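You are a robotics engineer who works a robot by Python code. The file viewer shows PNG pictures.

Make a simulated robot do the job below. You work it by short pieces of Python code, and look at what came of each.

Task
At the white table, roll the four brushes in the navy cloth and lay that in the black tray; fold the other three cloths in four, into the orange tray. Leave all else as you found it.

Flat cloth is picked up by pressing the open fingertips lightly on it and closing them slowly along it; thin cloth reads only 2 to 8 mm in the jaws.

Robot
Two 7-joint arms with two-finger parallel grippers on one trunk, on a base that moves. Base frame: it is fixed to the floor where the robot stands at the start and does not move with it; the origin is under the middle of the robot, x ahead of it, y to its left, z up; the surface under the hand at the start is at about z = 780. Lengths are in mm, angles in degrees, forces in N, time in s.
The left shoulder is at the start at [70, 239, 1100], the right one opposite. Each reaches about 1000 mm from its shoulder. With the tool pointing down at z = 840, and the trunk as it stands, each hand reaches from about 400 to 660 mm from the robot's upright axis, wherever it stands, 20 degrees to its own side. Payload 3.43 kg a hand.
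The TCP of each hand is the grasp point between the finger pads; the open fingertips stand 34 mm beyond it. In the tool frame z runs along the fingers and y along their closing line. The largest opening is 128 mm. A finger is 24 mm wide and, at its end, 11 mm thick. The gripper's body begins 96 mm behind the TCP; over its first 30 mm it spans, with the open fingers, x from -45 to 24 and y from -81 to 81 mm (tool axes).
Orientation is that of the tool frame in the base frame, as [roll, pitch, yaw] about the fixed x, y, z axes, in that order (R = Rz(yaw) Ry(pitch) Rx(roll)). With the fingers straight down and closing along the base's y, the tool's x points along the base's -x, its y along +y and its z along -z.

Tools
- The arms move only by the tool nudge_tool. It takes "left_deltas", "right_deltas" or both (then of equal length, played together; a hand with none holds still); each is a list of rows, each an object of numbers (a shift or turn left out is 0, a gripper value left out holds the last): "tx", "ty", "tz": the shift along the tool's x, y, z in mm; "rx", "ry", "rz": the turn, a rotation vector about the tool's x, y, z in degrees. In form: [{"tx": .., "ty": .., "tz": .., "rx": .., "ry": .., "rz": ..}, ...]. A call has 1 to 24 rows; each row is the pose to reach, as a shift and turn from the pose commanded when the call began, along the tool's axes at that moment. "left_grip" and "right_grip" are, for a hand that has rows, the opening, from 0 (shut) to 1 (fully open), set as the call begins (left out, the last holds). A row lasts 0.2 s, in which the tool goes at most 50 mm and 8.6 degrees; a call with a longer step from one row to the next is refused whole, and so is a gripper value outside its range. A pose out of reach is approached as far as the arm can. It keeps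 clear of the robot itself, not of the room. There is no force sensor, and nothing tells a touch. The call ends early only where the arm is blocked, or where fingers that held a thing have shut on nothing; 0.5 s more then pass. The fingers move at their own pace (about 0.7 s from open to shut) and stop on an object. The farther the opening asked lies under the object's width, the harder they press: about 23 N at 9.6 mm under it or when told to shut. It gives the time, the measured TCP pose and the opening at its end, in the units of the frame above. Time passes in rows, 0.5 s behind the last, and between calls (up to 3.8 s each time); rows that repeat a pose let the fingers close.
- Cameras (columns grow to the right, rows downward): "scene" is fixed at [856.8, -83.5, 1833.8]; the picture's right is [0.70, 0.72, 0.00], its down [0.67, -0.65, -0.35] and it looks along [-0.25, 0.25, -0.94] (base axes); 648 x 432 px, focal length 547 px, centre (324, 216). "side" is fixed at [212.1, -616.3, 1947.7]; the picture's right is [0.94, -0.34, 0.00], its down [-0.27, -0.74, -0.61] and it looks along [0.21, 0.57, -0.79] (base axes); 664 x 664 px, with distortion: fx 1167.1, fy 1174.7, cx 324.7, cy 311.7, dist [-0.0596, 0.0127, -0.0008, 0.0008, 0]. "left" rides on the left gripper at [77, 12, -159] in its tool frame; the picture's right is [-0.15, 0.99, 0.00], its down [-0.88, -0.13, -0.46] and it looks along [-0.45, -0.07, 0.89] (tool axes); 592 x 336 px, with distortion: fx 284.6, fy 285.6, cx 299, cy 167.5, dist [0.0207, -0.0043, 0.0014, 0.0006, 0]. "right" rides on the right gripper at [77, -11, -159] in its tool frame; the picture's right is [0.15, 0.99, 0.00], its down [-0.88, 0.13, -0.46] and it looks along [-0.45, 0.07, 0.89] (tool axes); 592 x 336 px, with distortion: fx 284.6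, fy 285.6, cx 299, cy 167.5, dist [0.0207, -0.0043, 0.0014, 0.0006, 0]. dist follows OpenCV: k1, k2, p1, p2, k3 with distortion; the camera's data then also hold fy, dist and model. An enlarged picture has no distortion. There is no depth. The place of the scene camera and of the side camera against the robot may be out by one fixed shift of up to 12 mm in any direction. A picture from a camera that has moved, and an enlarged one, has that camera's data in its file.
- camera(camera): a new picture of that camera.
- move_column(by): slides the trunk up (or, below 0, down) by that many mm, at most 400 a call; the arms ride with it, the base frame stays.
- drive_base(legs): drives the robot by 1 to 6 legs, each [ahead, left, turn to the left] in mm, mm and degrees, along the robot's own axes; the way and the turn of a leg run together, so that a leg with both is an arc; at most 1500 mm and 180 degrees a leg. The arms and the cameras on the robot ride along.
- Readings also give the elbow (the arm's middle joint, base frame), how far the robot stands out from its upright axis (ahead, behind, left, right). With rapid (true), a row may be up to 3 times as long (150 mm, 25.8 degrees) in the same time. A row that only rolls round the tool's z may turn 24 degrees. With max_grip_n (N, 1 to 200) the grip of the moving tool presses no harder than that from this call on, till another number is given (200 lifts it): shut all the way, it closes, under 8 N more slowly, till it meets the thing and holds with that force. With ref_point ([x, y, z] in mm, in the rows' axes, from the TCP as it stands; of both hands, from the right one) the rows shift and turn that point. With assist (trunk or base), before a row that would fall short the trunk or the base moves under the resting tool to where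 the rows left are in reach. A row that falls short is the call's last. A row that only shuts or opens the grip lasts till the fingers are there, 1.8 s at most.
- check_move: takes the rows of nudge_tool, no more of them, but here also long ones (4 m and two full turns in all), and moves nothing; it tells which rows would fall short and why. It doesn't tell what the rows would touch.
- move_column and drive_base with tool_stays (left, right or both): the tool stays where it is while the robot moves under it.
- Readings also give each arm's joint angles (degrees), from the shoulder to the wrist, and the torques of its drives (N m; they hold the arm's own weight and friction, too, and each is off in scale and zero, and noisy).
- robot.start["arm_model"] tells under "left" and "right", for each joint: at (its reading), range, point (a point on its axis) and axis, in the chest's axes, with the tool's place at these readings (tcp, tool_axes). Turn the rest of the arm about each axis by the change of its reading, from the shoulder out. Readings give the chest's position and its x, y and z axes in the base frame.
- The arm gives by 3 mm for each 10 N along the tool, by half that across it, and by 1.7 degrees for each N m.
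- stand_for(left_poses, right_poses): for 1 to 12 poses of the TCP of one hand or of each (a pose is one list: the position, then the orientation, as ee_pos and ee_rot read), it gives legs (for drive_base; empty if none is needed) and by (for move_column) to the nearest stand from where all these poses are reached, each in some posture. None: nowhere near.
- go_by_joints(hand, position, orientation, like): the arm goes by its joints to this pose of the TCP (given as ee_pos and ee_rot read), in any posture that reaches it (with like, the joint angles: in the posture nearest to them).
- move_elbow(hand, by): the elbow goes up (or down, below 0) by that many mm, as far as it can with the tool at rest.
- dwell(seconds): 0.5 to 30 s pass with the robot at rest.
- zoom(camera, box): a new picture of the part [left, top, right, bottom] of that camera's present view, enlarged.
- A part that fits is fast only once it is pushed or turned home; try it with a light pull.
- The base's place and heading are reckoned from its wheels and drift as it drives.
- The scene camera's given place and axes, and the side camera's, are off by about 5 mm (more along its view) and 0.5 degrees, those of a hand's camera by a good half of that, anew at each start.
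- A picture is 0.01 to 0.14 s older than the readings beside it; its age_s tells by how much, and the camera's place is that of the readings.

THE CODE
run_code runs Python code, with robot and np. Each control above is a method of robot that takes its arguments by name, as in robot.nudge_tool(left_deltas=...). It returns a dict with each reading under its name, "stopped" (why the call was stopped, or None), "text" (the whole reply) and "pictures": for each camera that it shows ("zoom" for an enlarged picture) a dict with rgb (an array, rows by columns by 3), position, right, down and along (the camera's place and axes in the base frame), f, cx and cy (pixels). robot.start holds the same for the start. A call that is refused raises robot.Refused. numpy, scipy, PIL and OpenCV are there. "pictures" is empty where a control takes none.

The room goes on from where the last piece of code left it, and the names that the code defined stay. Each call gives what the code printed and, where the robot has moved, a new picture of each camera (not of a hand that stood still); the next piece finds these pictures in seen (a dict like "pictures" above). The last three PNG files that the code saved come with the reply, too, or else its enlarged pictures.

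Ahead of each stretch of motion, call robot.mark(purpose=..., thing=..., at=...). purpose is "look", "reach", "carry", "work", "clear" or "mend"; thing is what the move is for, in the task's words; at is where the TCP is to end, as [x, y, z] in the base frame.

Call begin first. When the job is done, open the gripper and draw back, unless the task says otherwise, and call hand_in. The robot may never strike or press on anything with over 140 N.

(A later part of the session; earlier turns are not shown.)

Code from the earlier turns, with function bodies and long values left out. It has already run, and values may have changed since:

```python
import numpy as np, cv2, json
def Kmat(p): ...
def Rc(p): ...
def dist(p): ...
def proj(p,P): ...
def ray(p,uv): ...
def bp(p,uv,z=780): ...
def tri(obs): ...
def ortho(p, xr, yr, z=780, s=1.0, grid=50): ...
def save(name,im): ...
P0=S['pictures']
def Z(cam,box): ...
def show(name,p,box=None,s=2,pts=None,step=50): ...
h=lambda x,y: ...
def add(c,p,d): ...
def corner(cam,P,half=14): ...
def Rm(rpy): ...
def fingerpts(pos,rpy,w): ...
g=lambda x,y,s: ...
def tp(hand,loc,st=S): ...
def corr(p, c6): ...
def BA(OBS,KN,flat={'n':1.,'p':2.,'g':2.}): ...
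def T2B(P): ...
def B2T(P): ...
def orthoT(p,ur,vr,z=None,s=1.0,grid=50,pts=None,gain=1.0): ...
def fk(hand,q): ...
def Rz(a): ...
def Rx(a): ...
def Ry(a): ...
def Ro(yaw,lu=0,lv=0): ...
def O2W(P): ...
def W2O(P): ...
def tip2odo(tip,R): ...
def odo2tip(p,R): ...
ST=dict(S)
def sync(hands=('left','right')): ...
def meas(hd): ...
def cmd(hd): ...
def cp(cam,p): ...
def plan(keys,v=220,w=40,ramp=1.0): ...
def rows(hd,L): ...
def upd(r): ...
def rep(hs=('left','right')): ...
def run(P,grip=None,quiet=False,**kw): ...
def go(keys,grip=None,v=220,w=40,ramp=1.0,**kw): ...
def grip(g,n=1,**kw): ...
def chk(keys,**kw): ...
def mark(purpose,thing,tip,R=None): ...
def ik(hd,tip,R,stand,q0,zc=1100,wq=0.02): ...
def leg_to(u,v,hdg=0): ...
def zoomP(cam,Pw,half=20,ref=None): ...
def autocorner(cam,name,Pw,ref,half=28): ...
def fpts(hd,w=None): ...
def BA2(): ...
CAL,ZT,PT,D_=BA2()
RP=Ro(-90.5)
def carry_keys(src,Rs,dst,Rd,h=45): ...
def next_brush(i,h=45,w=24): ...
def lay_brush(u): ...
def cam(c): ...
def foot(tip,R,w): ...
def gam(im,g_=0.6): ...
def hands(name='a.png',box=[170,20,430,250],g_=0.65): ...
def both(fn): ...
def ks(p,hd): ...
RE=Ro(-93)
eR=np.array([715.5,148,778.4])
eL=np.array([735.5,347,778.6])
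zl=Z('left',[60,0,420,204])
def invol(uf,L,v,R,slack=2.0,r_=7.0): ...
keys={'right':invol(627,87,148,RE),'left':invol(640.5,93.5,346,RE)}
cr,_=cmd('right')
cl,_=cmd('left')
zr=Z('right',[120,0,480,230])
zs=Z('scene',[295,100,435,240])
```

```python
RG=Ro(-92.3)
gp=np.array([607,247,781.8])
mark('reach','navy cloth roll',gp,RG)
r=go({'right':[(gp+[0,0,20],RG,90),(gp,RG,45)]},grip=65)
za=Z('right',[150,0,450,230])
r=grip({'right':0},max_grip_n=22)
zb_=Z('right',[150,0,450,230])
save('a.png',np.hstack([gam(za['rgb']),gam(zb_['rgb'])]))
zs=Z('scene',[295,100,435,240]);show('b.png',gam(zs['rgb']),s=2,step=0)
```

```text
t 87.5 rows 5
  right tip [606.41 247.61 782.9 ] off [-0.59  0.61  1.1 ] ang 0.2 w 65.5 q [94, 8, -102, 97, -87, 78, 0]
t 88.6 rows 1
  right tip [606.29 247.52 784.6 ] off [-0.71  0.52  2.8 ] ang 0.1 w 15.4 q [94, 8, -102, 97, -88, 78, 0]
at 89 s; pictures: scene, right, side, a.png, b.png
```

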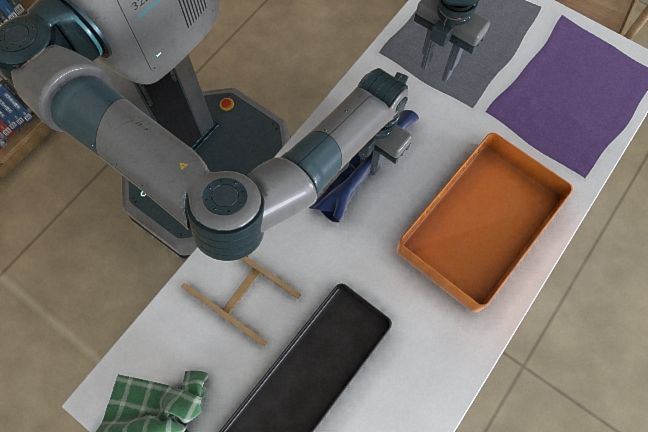

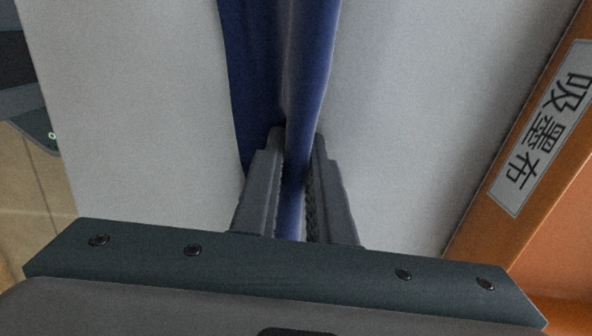

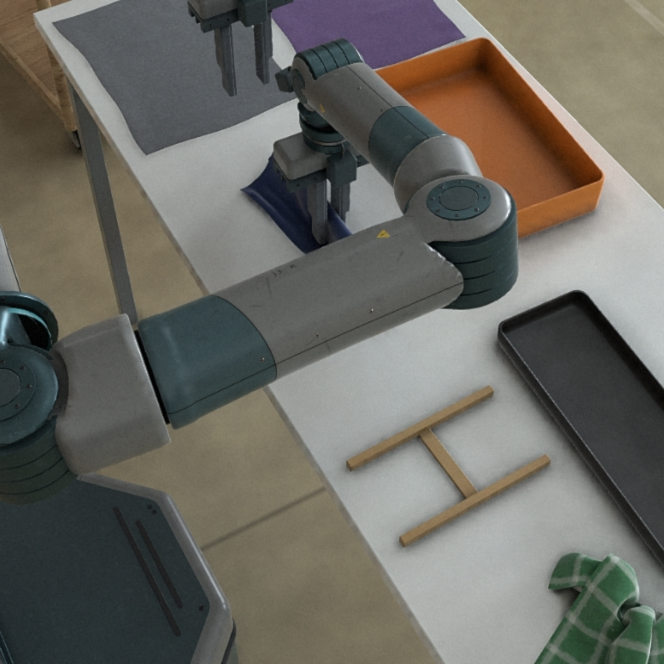

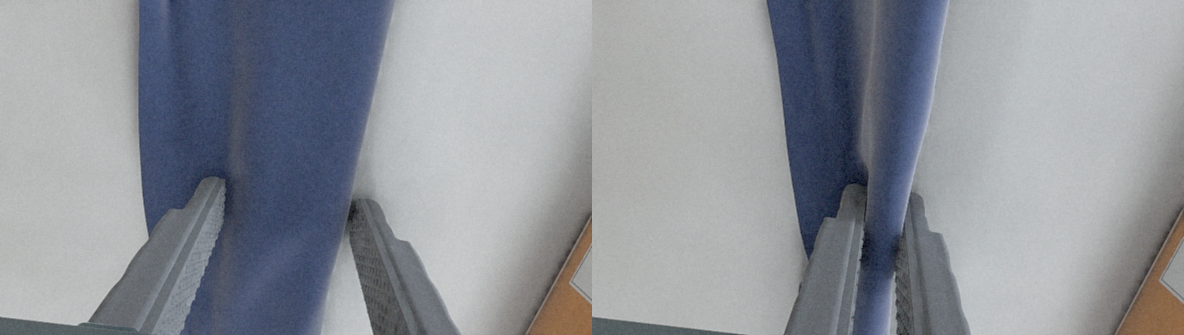

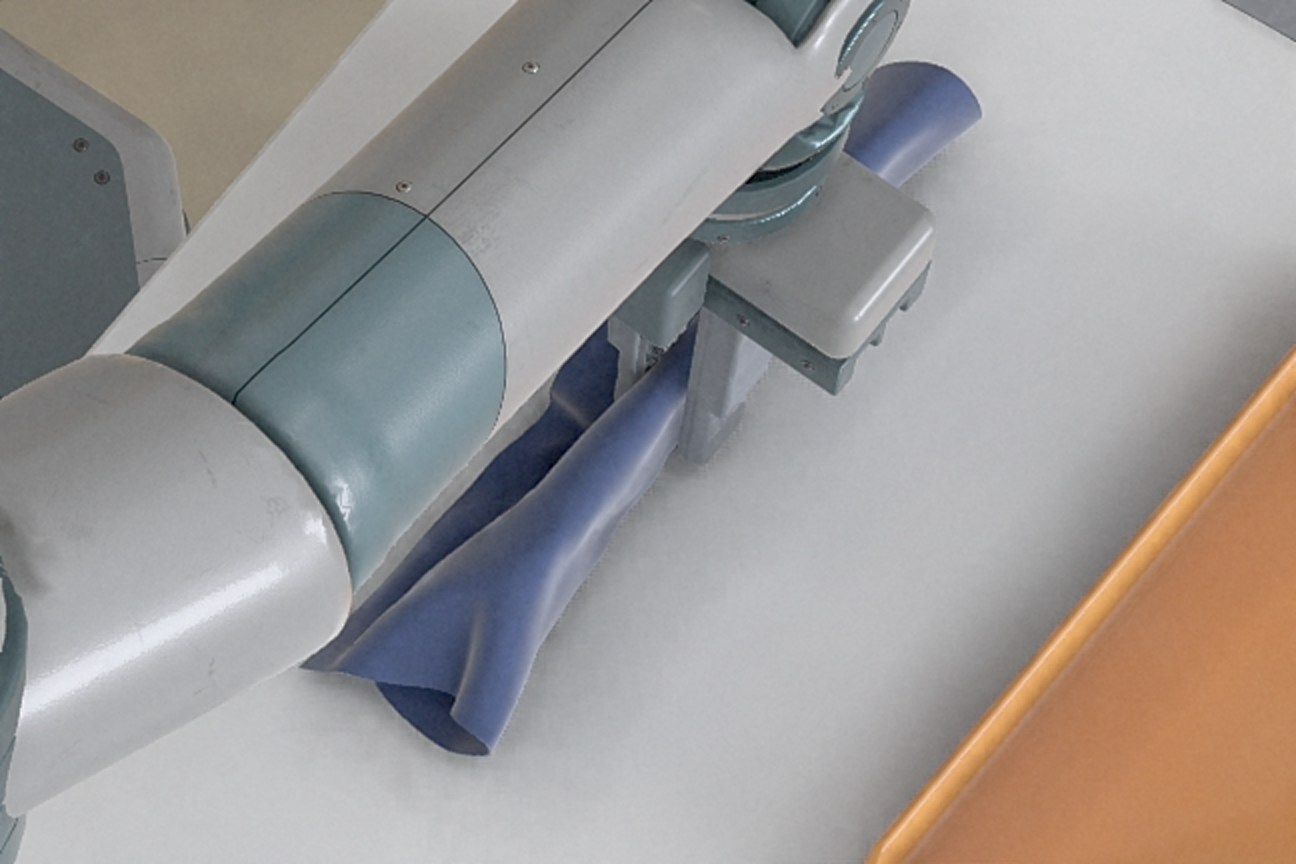

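```python
save('a.png',np.hstack([gam(Z('scene',[300,175,375,230])['rgb'],0.5),gam(Z('scene',[370,100,430,145])['rgb'],0.5)]))
save('b.png',np.hstack([gam(Z('side',[230,140,350,260])['rgb'],0.5)]))
save('c.png',gam(Z('left',[230,130,390,240])['rgb'],0.5))
```

```text
at 89 s; pictures: a.png, b.png, c.png
```

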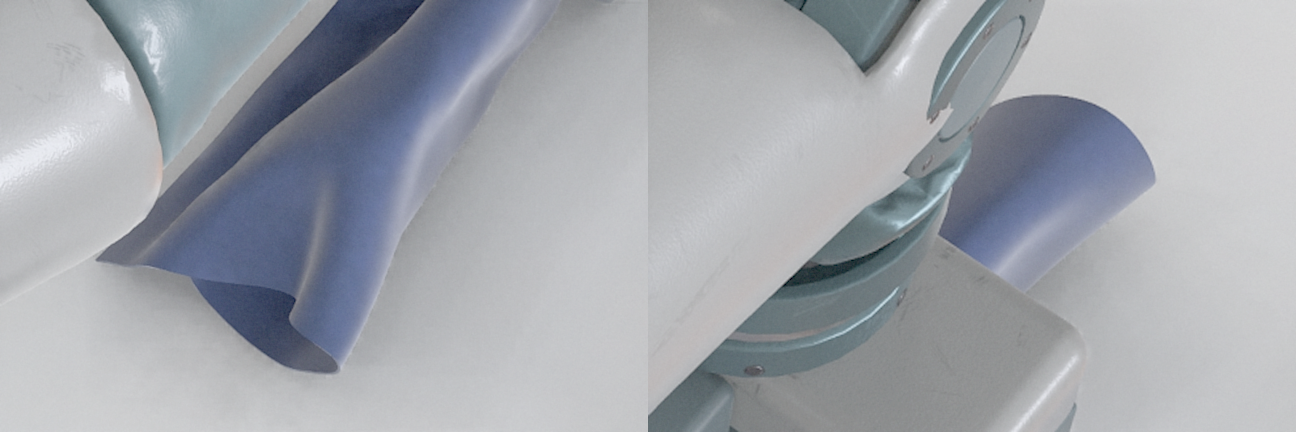

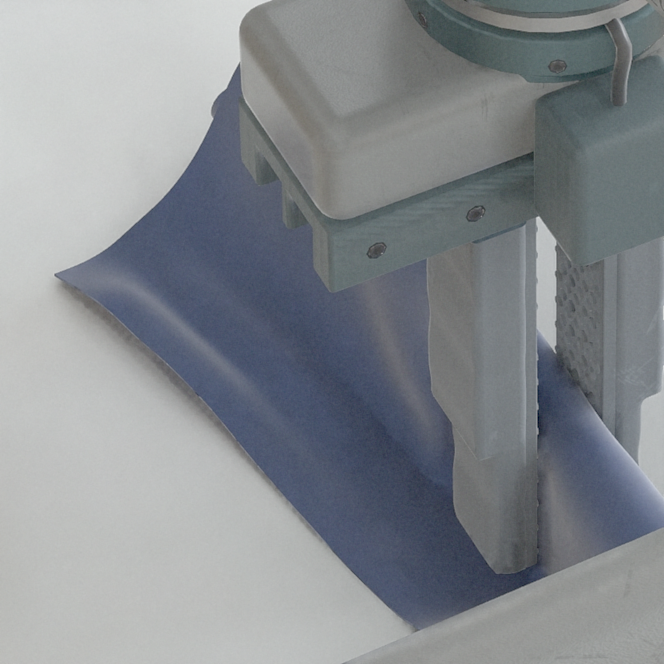

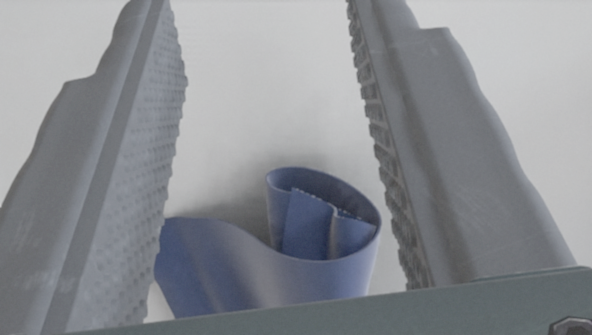

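```python
for z_ in (782,798):
    pass
ims=[orthoT(cp('scene',P0['scene']),(670,860),(-400,30),z=798,s=2.5,gain=1.5,grid=25)]
q0=corr(P0['right'],CAL['right'])
ims+=[orthoT(q0,(670,860),(-400,30),z=798,s=2.5,gain=1.5,grid=25),orthoT(q0,(670,860),(-400,30),z=782,s=2.5,gain=1.8,grid=25)]
save('a.png',np.vstack(ims))
for lu in (20,25,30,35):
    print(lu);chk({'right':[((640,150,850),RG),((780,-185,830),Ro(-91.7)),((742,-186,793),Ro(-91.7,lu))]})
```

```text
20
N 15 every row is in reach
25
N 16 every row is in reach
30
N 16 every row is in reach
35
N 17 right hand would fall short: row 17 (row 17: joint 4, 6 at its end (1 is at the shoulder); short by 6.0 mm and 4.0 degrees; no clear posture reaches the last pose from here; it does with the base 100.0 mm ahead and 0.0 to the left; it does with the tool turned by [20.0, -19.0, -12.0] degrees about the base axes; with assist the robot looks for a place from which the rows are in reach)
at 89 s; pictures: scene, side, a.png
```

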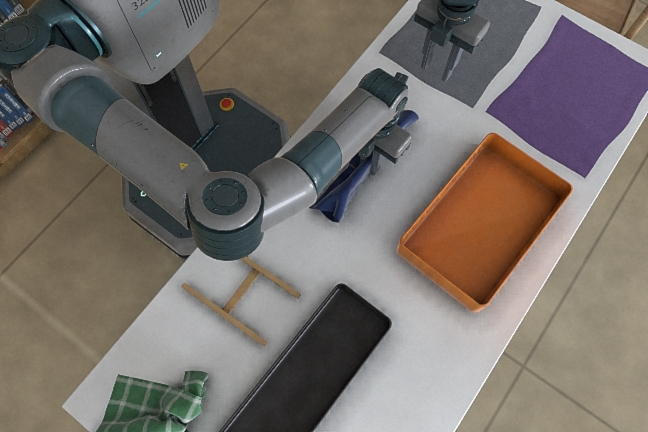

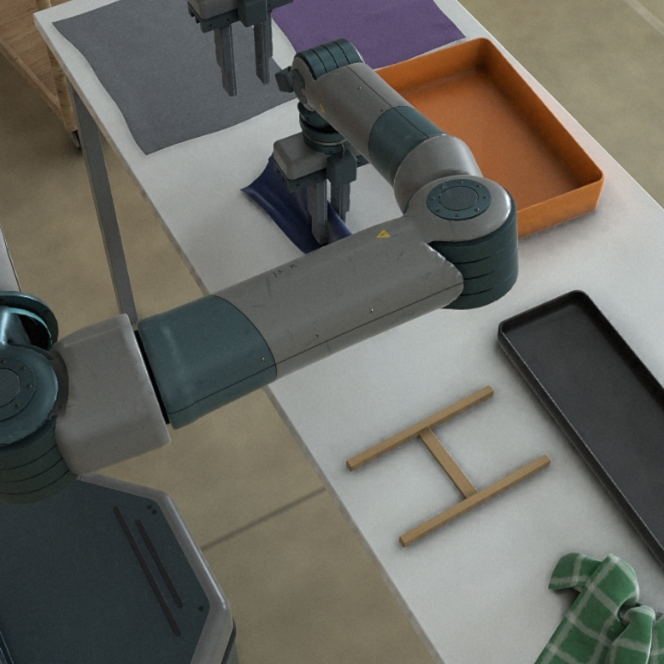

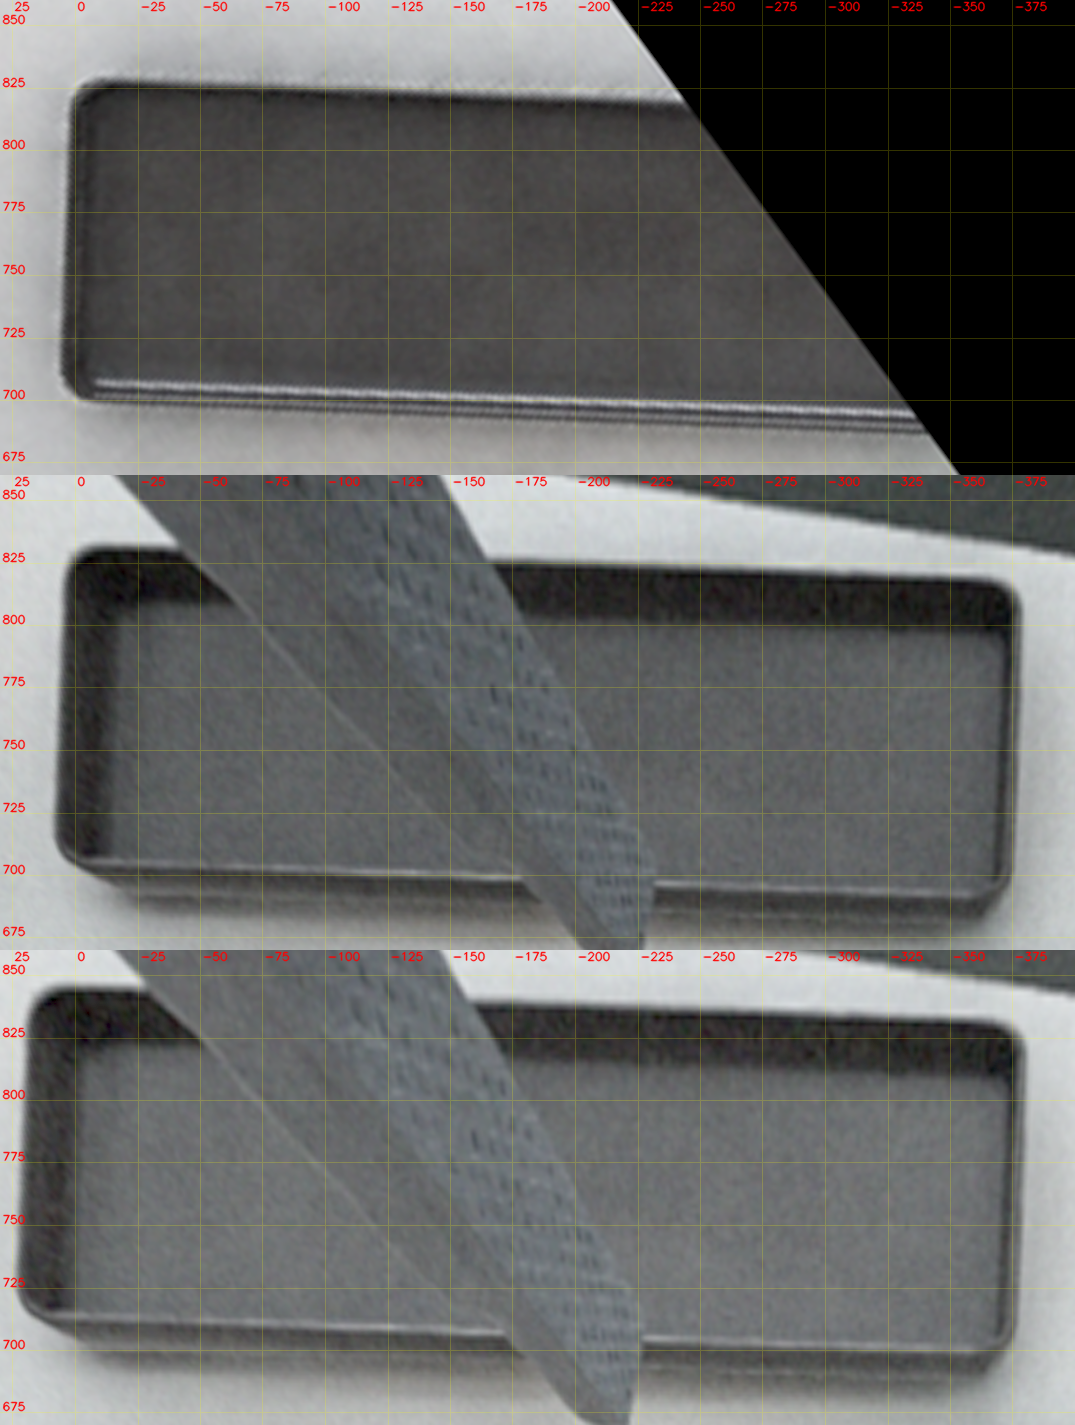

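```python
RT_=Ro(-92)
mark('carry','navy cloth roll',(738,-187,793),Ro(-92,28))
keys={'right':[((608,246,808),RG,70),((618,205,850),RG,160),((672,-10,862),RT_,200),((752,-150,852),RT_,200),((784,-187,836),RT_,120)]}
r=go(keys,ramp=1.5)
save('a.png',gam(Z('scene',[200,260,440,432])['rgb'],0.55))
save('b.png',gam(Z('side',[450,270,664,560])['rgb'],0.55))
```

```text
t 93.2 rows 18
  right tip [ 783.09 -187.28  837.  ] off [-0.91 -0.28  1.  ] ang 0.2 w 14.7 q [97, 42, -102, 71, -83, 85, -60]
at 93 s; pictures: scene, right, side, a.png, b.png
```

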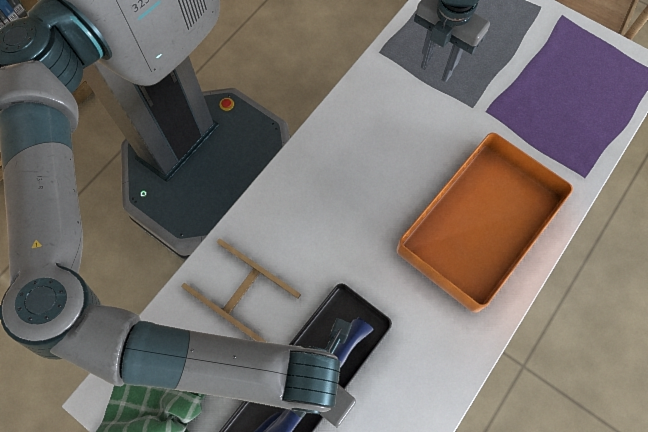

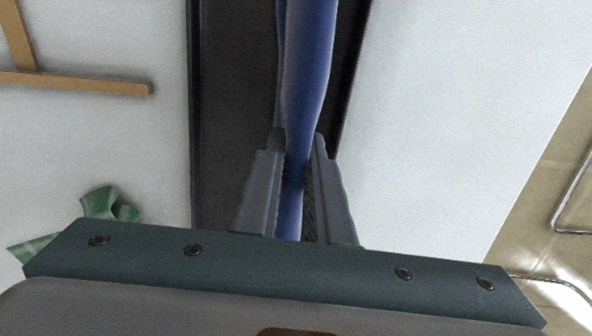

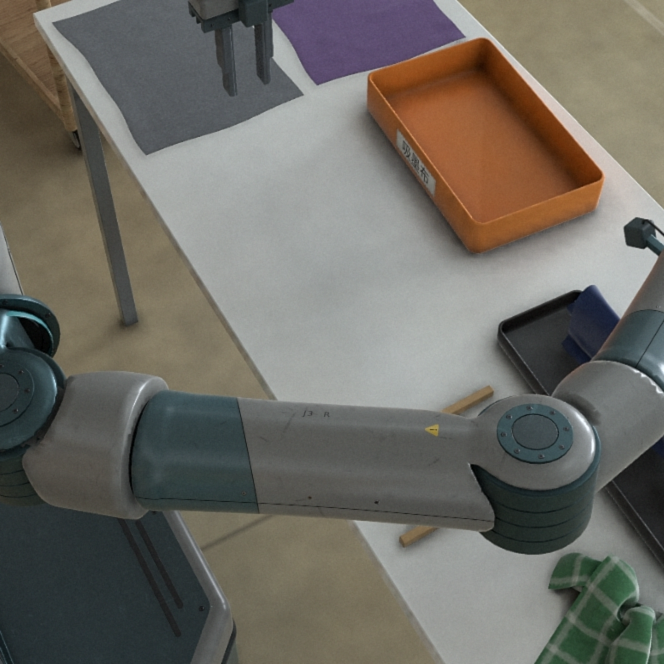

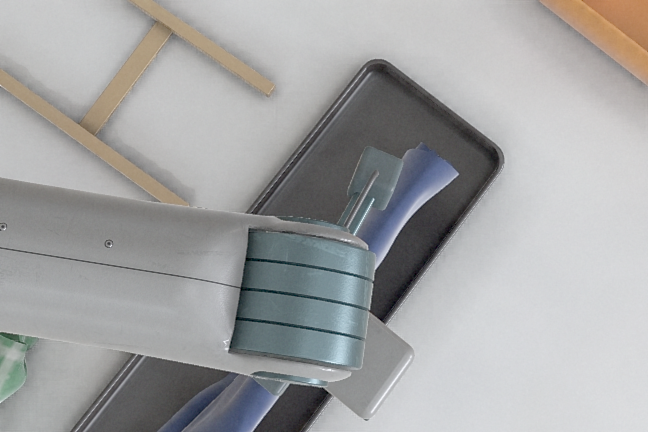

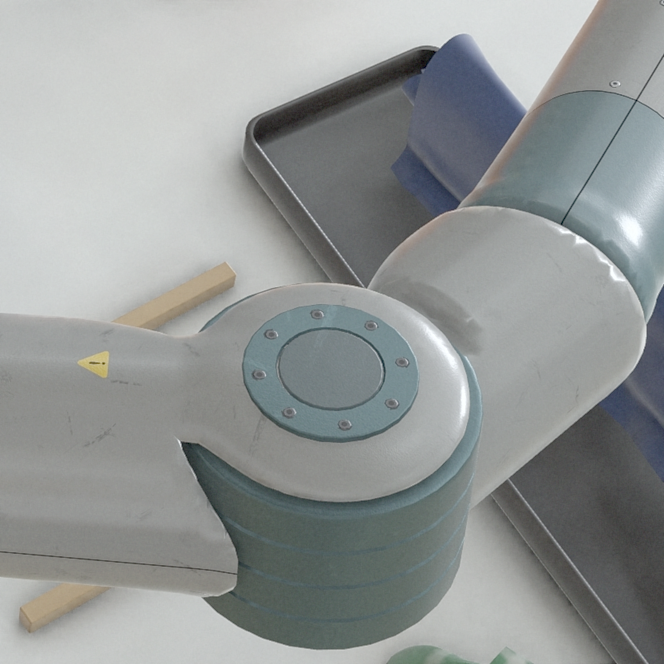

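```python
zz=Z('side',[550,275,640,375]);show('a.png',gam(zz['rgb'],0.5),s=1.3)
zz2=Z('scene',[320,300,395,360]);show('b.png',gam(zz2['rgb'],0.5),s=1.3)
zz3=Z('scene',[235,392,315,432]);show('c.png',gam(zz3['rgb'],0.5),s=1.3)
def hitu(q,uv,u):
    d=B2T(ray(q,uv)[0]);o=B2T(q['position']);return o+d*(u-o[0])/d[0]
q=cam('side')
for u in (765,772,780): print(hitu(q,(560.5,343),u))
```

```text
[765.   -48.95 786.91]
[772.   -42.65 774.66]
[780.   -35.46 760.66]
at 93 s; pictures: a.png, b.png, c.png
```

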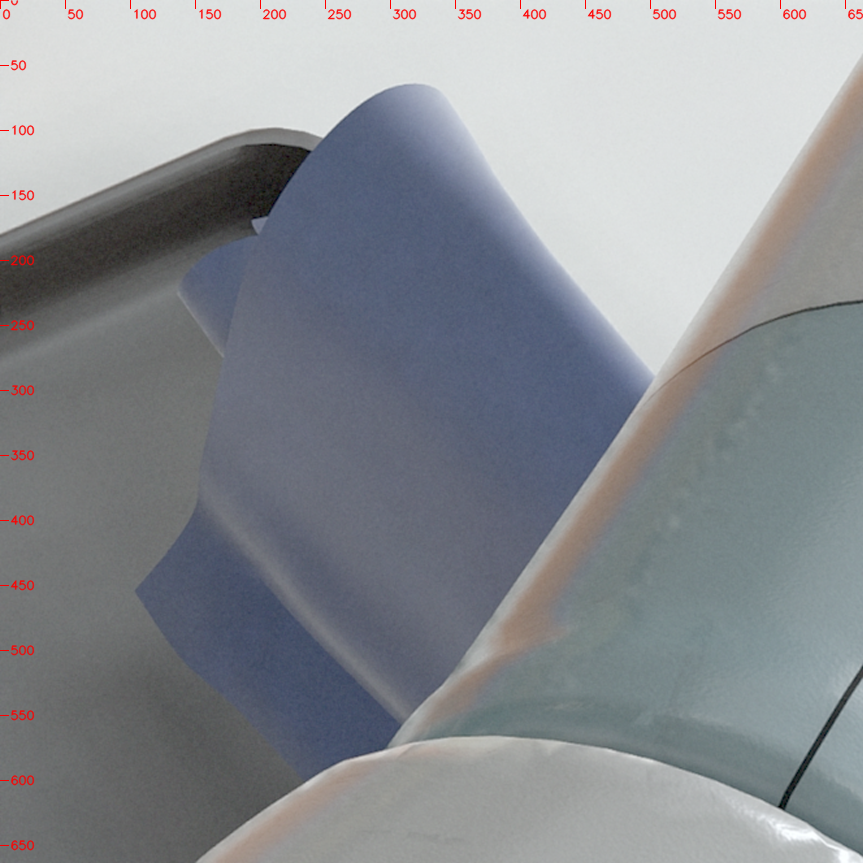

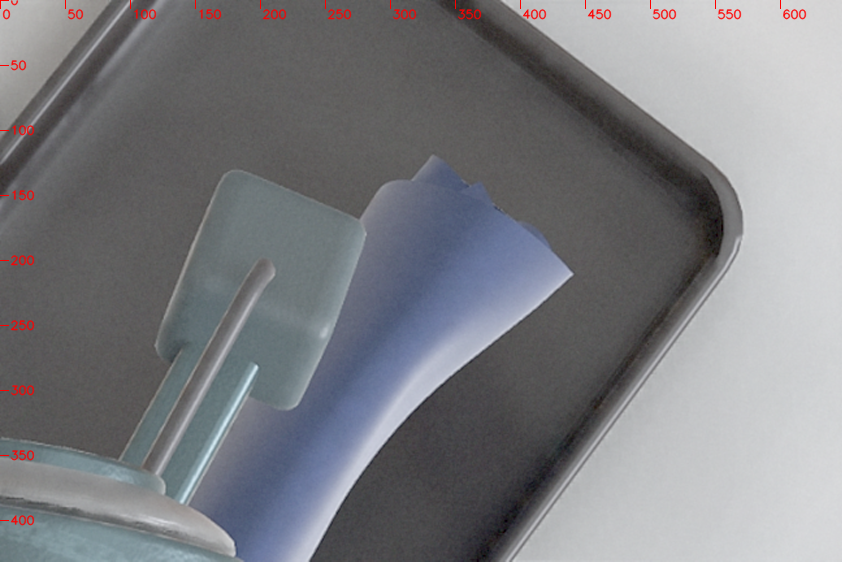

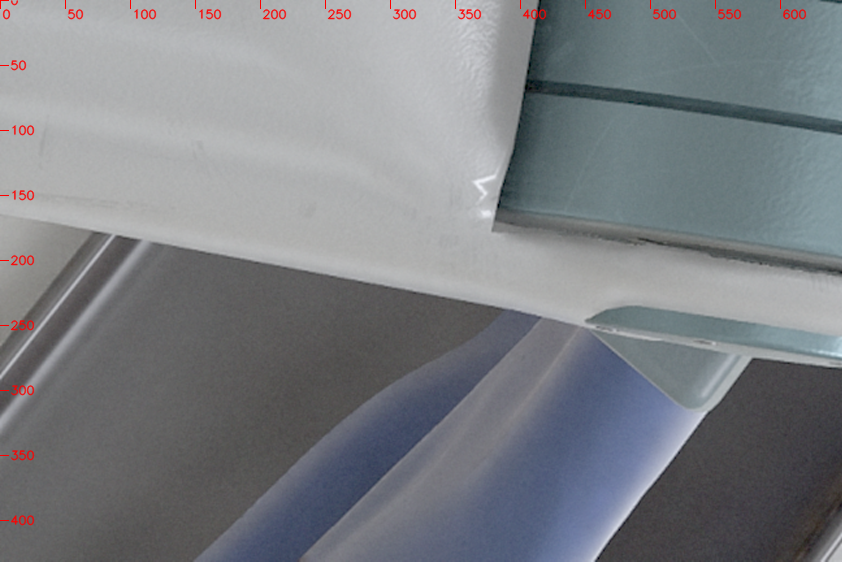

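```python
keys={'right':[((822,-187,842),Ro(-92,-5),130),((857,-187,830),Ro(-92,-12),110),((855,-187,813),Ro(-92,-12),70),((825,-187,811),Ro(-92,-9),80),((795,-187,810),Ro(-92,-5),80),((772,-187,796),Ro(-92,3),80),((752,-187,791),Ro(-92,16),70),((738,-187,791.5),Ro(-92,28),60)]}
chk(keys,w=30)
mark('carry','navy cloth roll',(738,-187,791.5),Ro(-92,28))
r=go(keys,w=30)
save('a.png',gam(Z('scene',[220,270,420,432])['rgb'],0.55))
save('b.png',gam(Z('side',[480,270,664,460])['rgb'],0.55))
save('c.png',gam(Z('right',[150,0,450,230])['rgb'],0.55))
```

```text
N 15 every row is in reach
t 97.0 rows 15
  right tip [ 738.46 -186.61  797.89] off [0.46 0.39 6.39] ang 0.5 w 14.7 q [90, 26, -106, 36, -72, 108, -79]
at 97 s; pictures: scene, right, side, a.png, b.png, c.png
```

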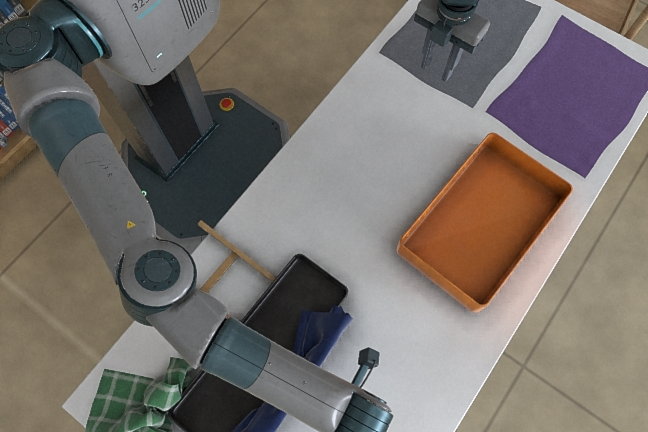

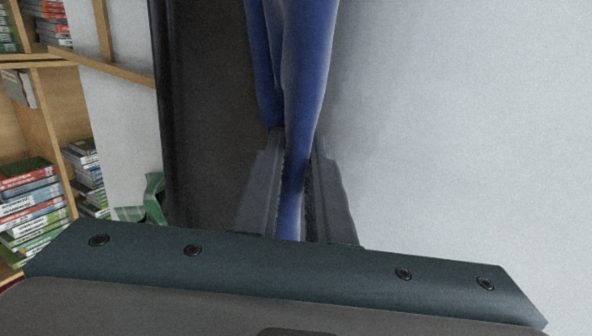

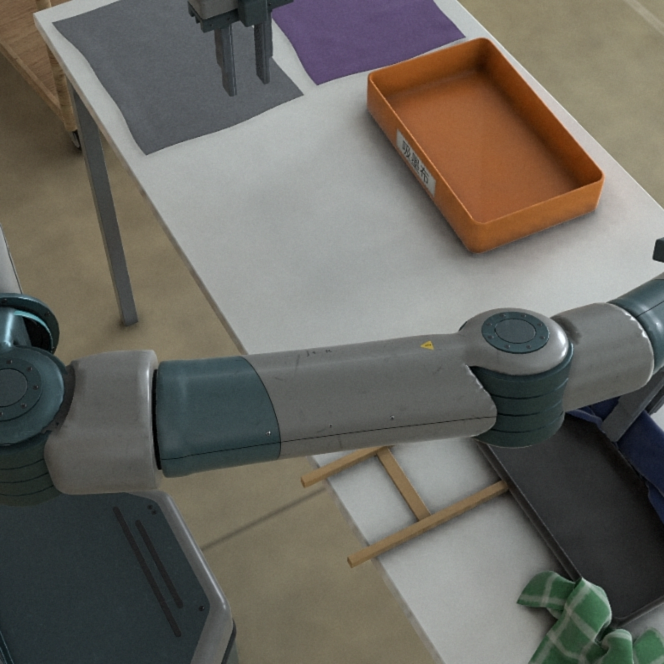

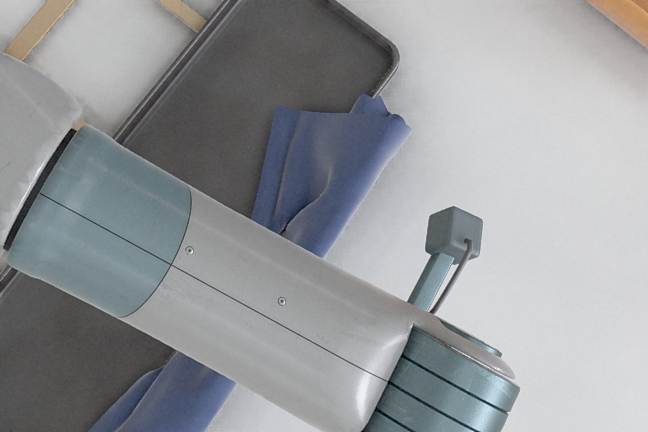

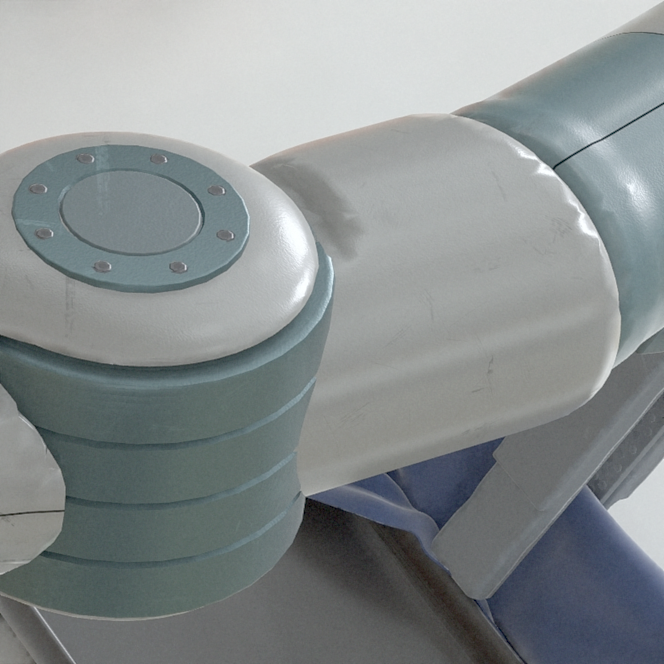

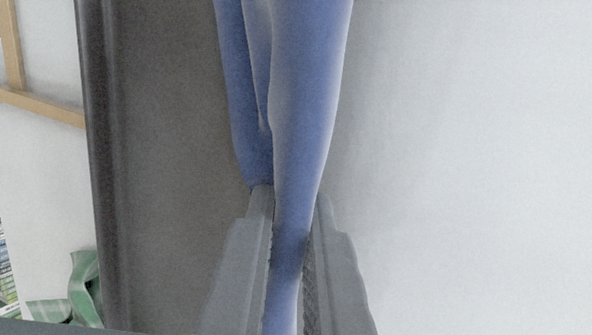

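```python
qs=cam('scene');qd=cam('side')
save('a.png',np.vstack([orthoT(qs,(360,860),(-500,80),z=795,s=1.6,gain=1.5),orthoT(qd,(360,860),(-500,80),z=795,s=1.6,gain=1.5)]))
save('b.png',np.hstack([gam(Z('scene',[285,290,375,350])['rgb'],0.5),gam(Z('scene',[225,385,305,432])['rgb'],0.5)]))
save('c.png',gam(Z('side',[555,370,664,520])['rgb'],0.5))
print(ST['right_joint torques'])
```

```text
[24.72, 1.1, 5.04, -1.48, 0.18, -0.09, 0.77]
at 97 s; pictures: a.png, b.png, c.png
```

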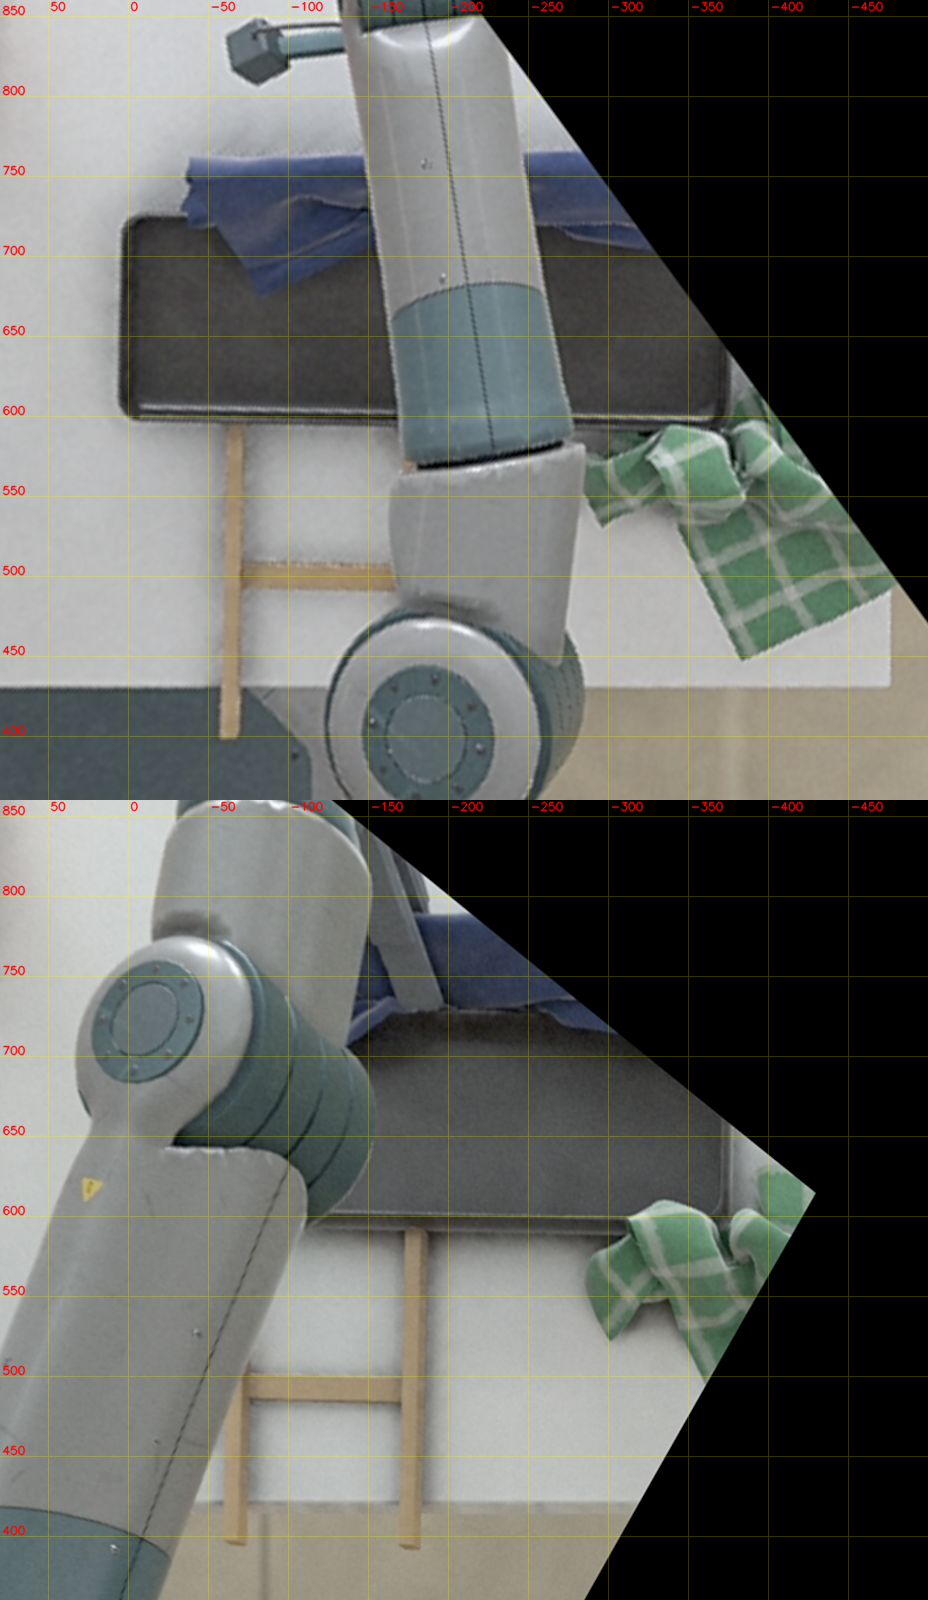

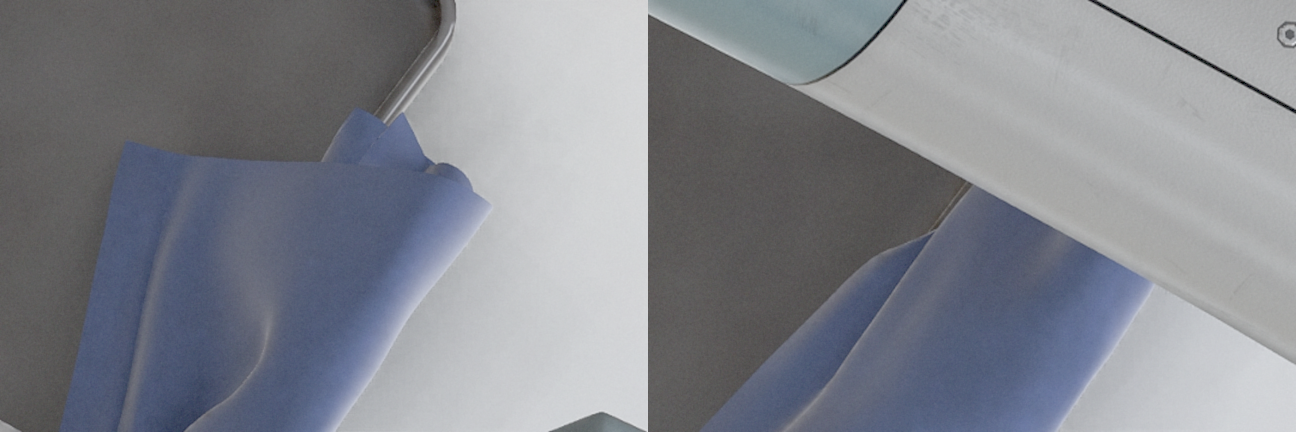

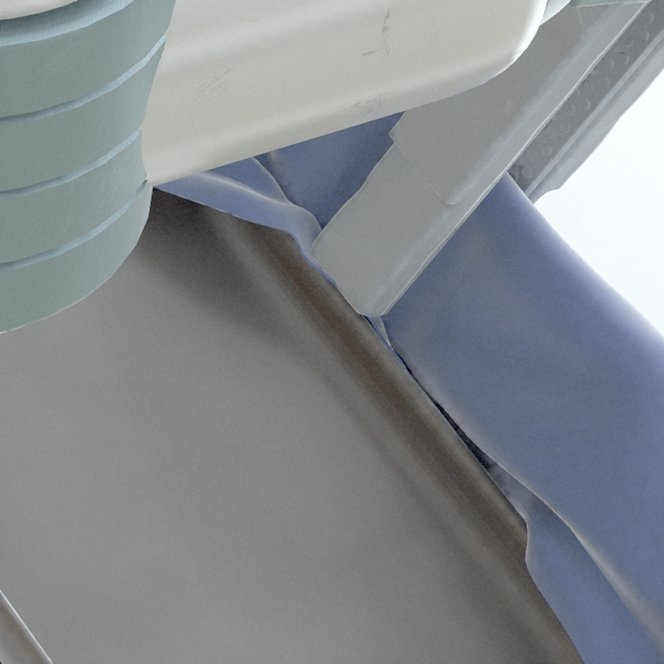

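```python
mark('mend','navy cloth roll',(768,-187,845),Ro(-90.5))
r=go({'right':[((741,-187,808),Ro(-92,27),60),((750,-187,832),Ro(-91.5,15),90),((768,-187,845),Ro(-90.5,0),90)]},w=30)
save('a.png',np.hstack([gam(Z('scene',[285,290,385,360])['rgb'],0.5),gam(Z('scene',[225,375,305,432])['rgb'],0.5)]))
zz=Z('side',[520,260,664,404]);show('b.png',gam(zz['rgb'],0.5),s=1.3)
zz2=Z('side',[560,380,664,500]);show('c.png',gam(zz2['rgb'],0.5),s=1.3)
```

```text
t 99.4 rows 8
  right tip [ 767.14 -187.53  845.8 ] off [-0.86 -0.53  0.8 ] ang 0.3 w 14.7 q [99, 44, -102, 75, -82, 86, -60]
at 100 s; pictures: scene, right, side, a.png, b.png, c.png
```

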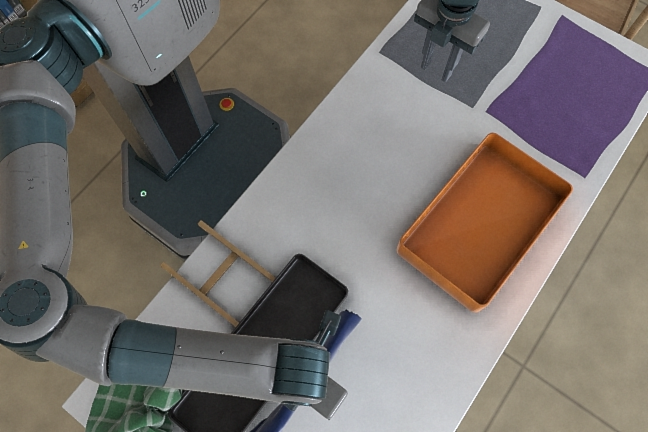

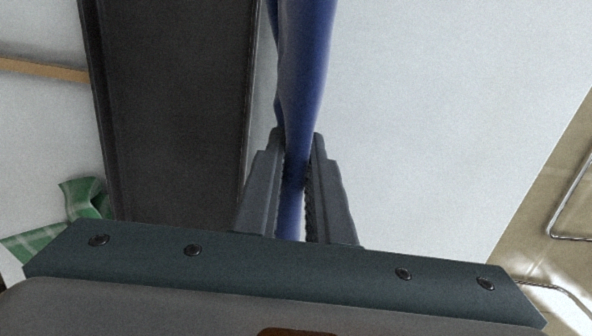

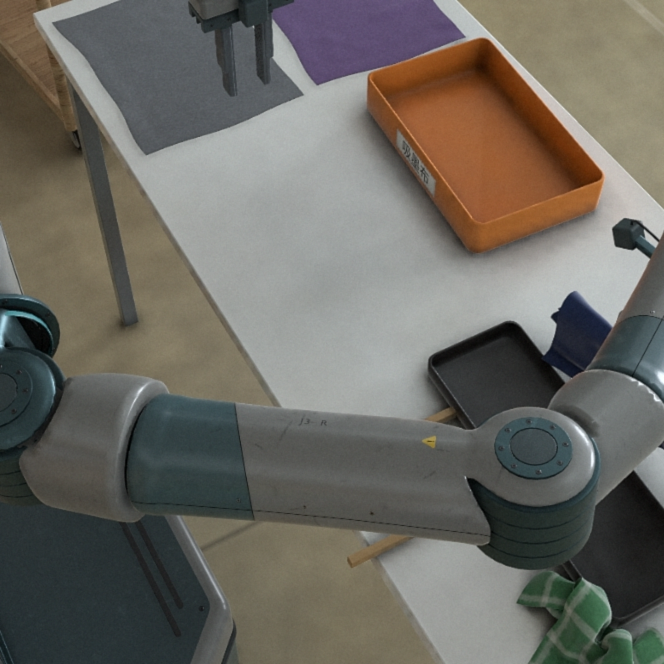

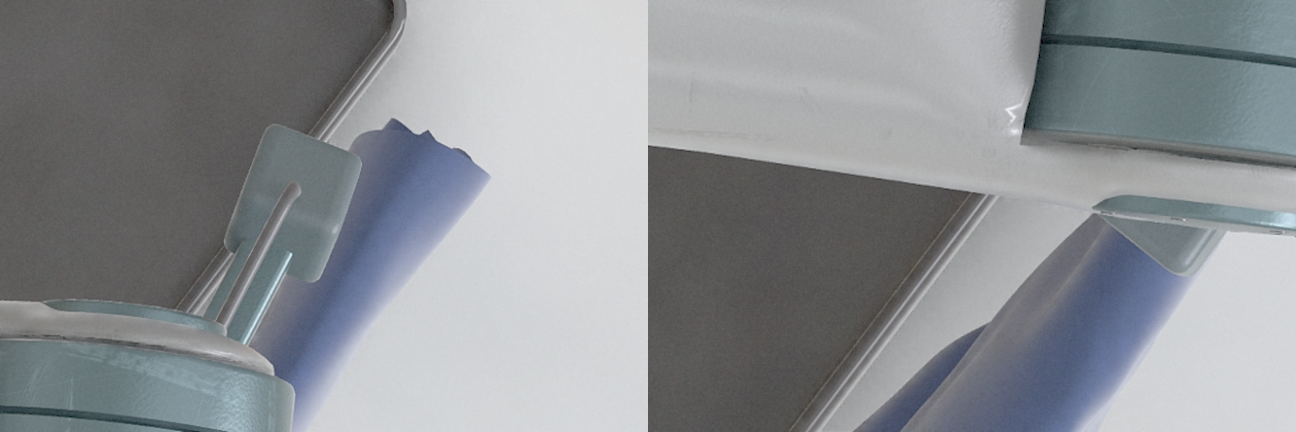

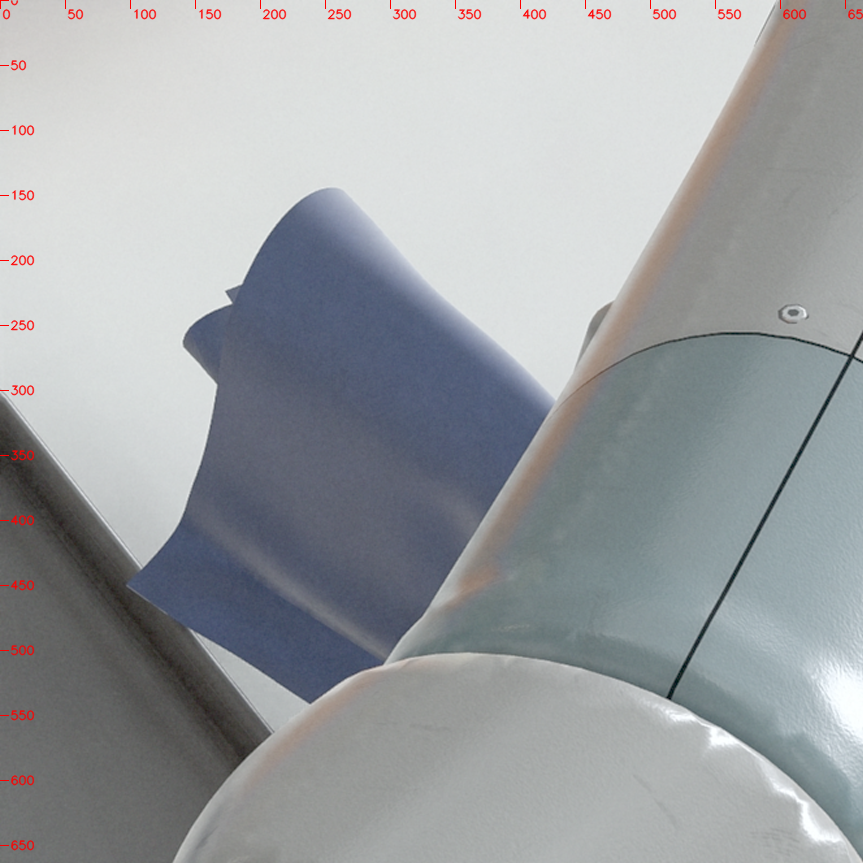

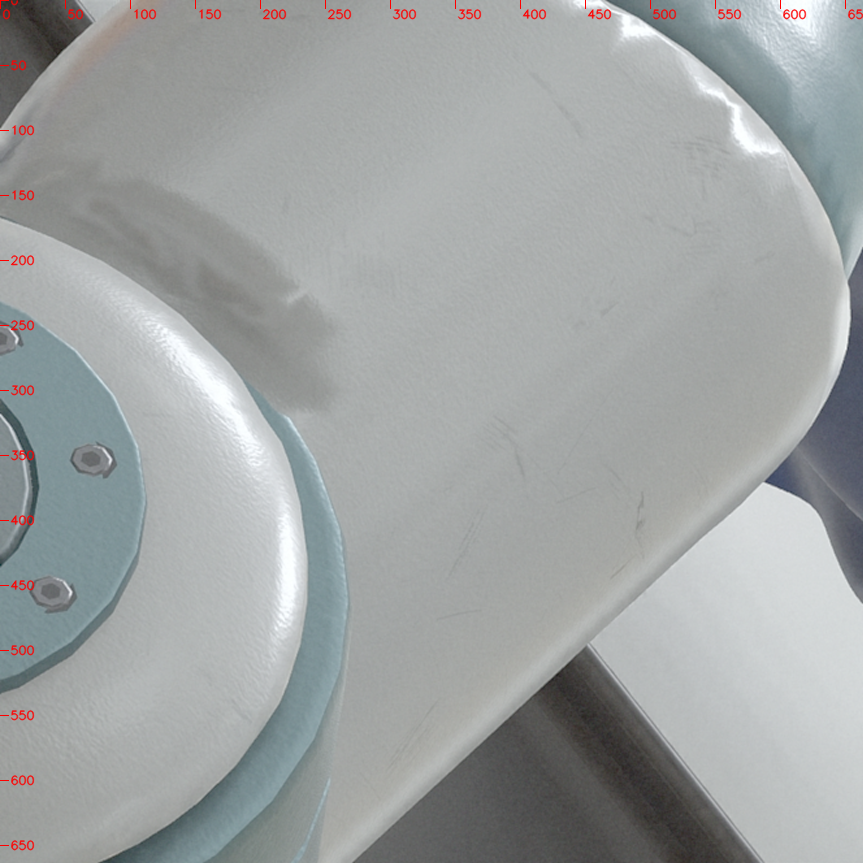

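```python
RLk=Ro(-90,0,52)
pk=np.array([725,110,858.])
keys={'left':[((670,300,875),Ro(-90,0,26)),(pk,RLk)]}
chk(keys)
mark('look','navy cloth roll',pk,RLk)
r=go(keys,grip=110)
qL=cam('left');uv=proj(qL,T2B([760,-40,835]))[0];print(uv)
zz=Z('left',[uv[0]-105,uv[1]-60,uv[0]+105,uv[1]+60]);show('a.png',gam(zz['rgb'],0.55),s=2.2)
```

```text
N 10 every row is in reach
t 102.4 rows 10
  left tip [724.05 108.79 858.82] off [-0.95 -1.21  0.82] ang 0.2 w 109.5 q [79, 28, -83, 88, 112, -48, -43]
[335.1  150.32]
at 102 s; pictures: scene, left, side, a.png
```

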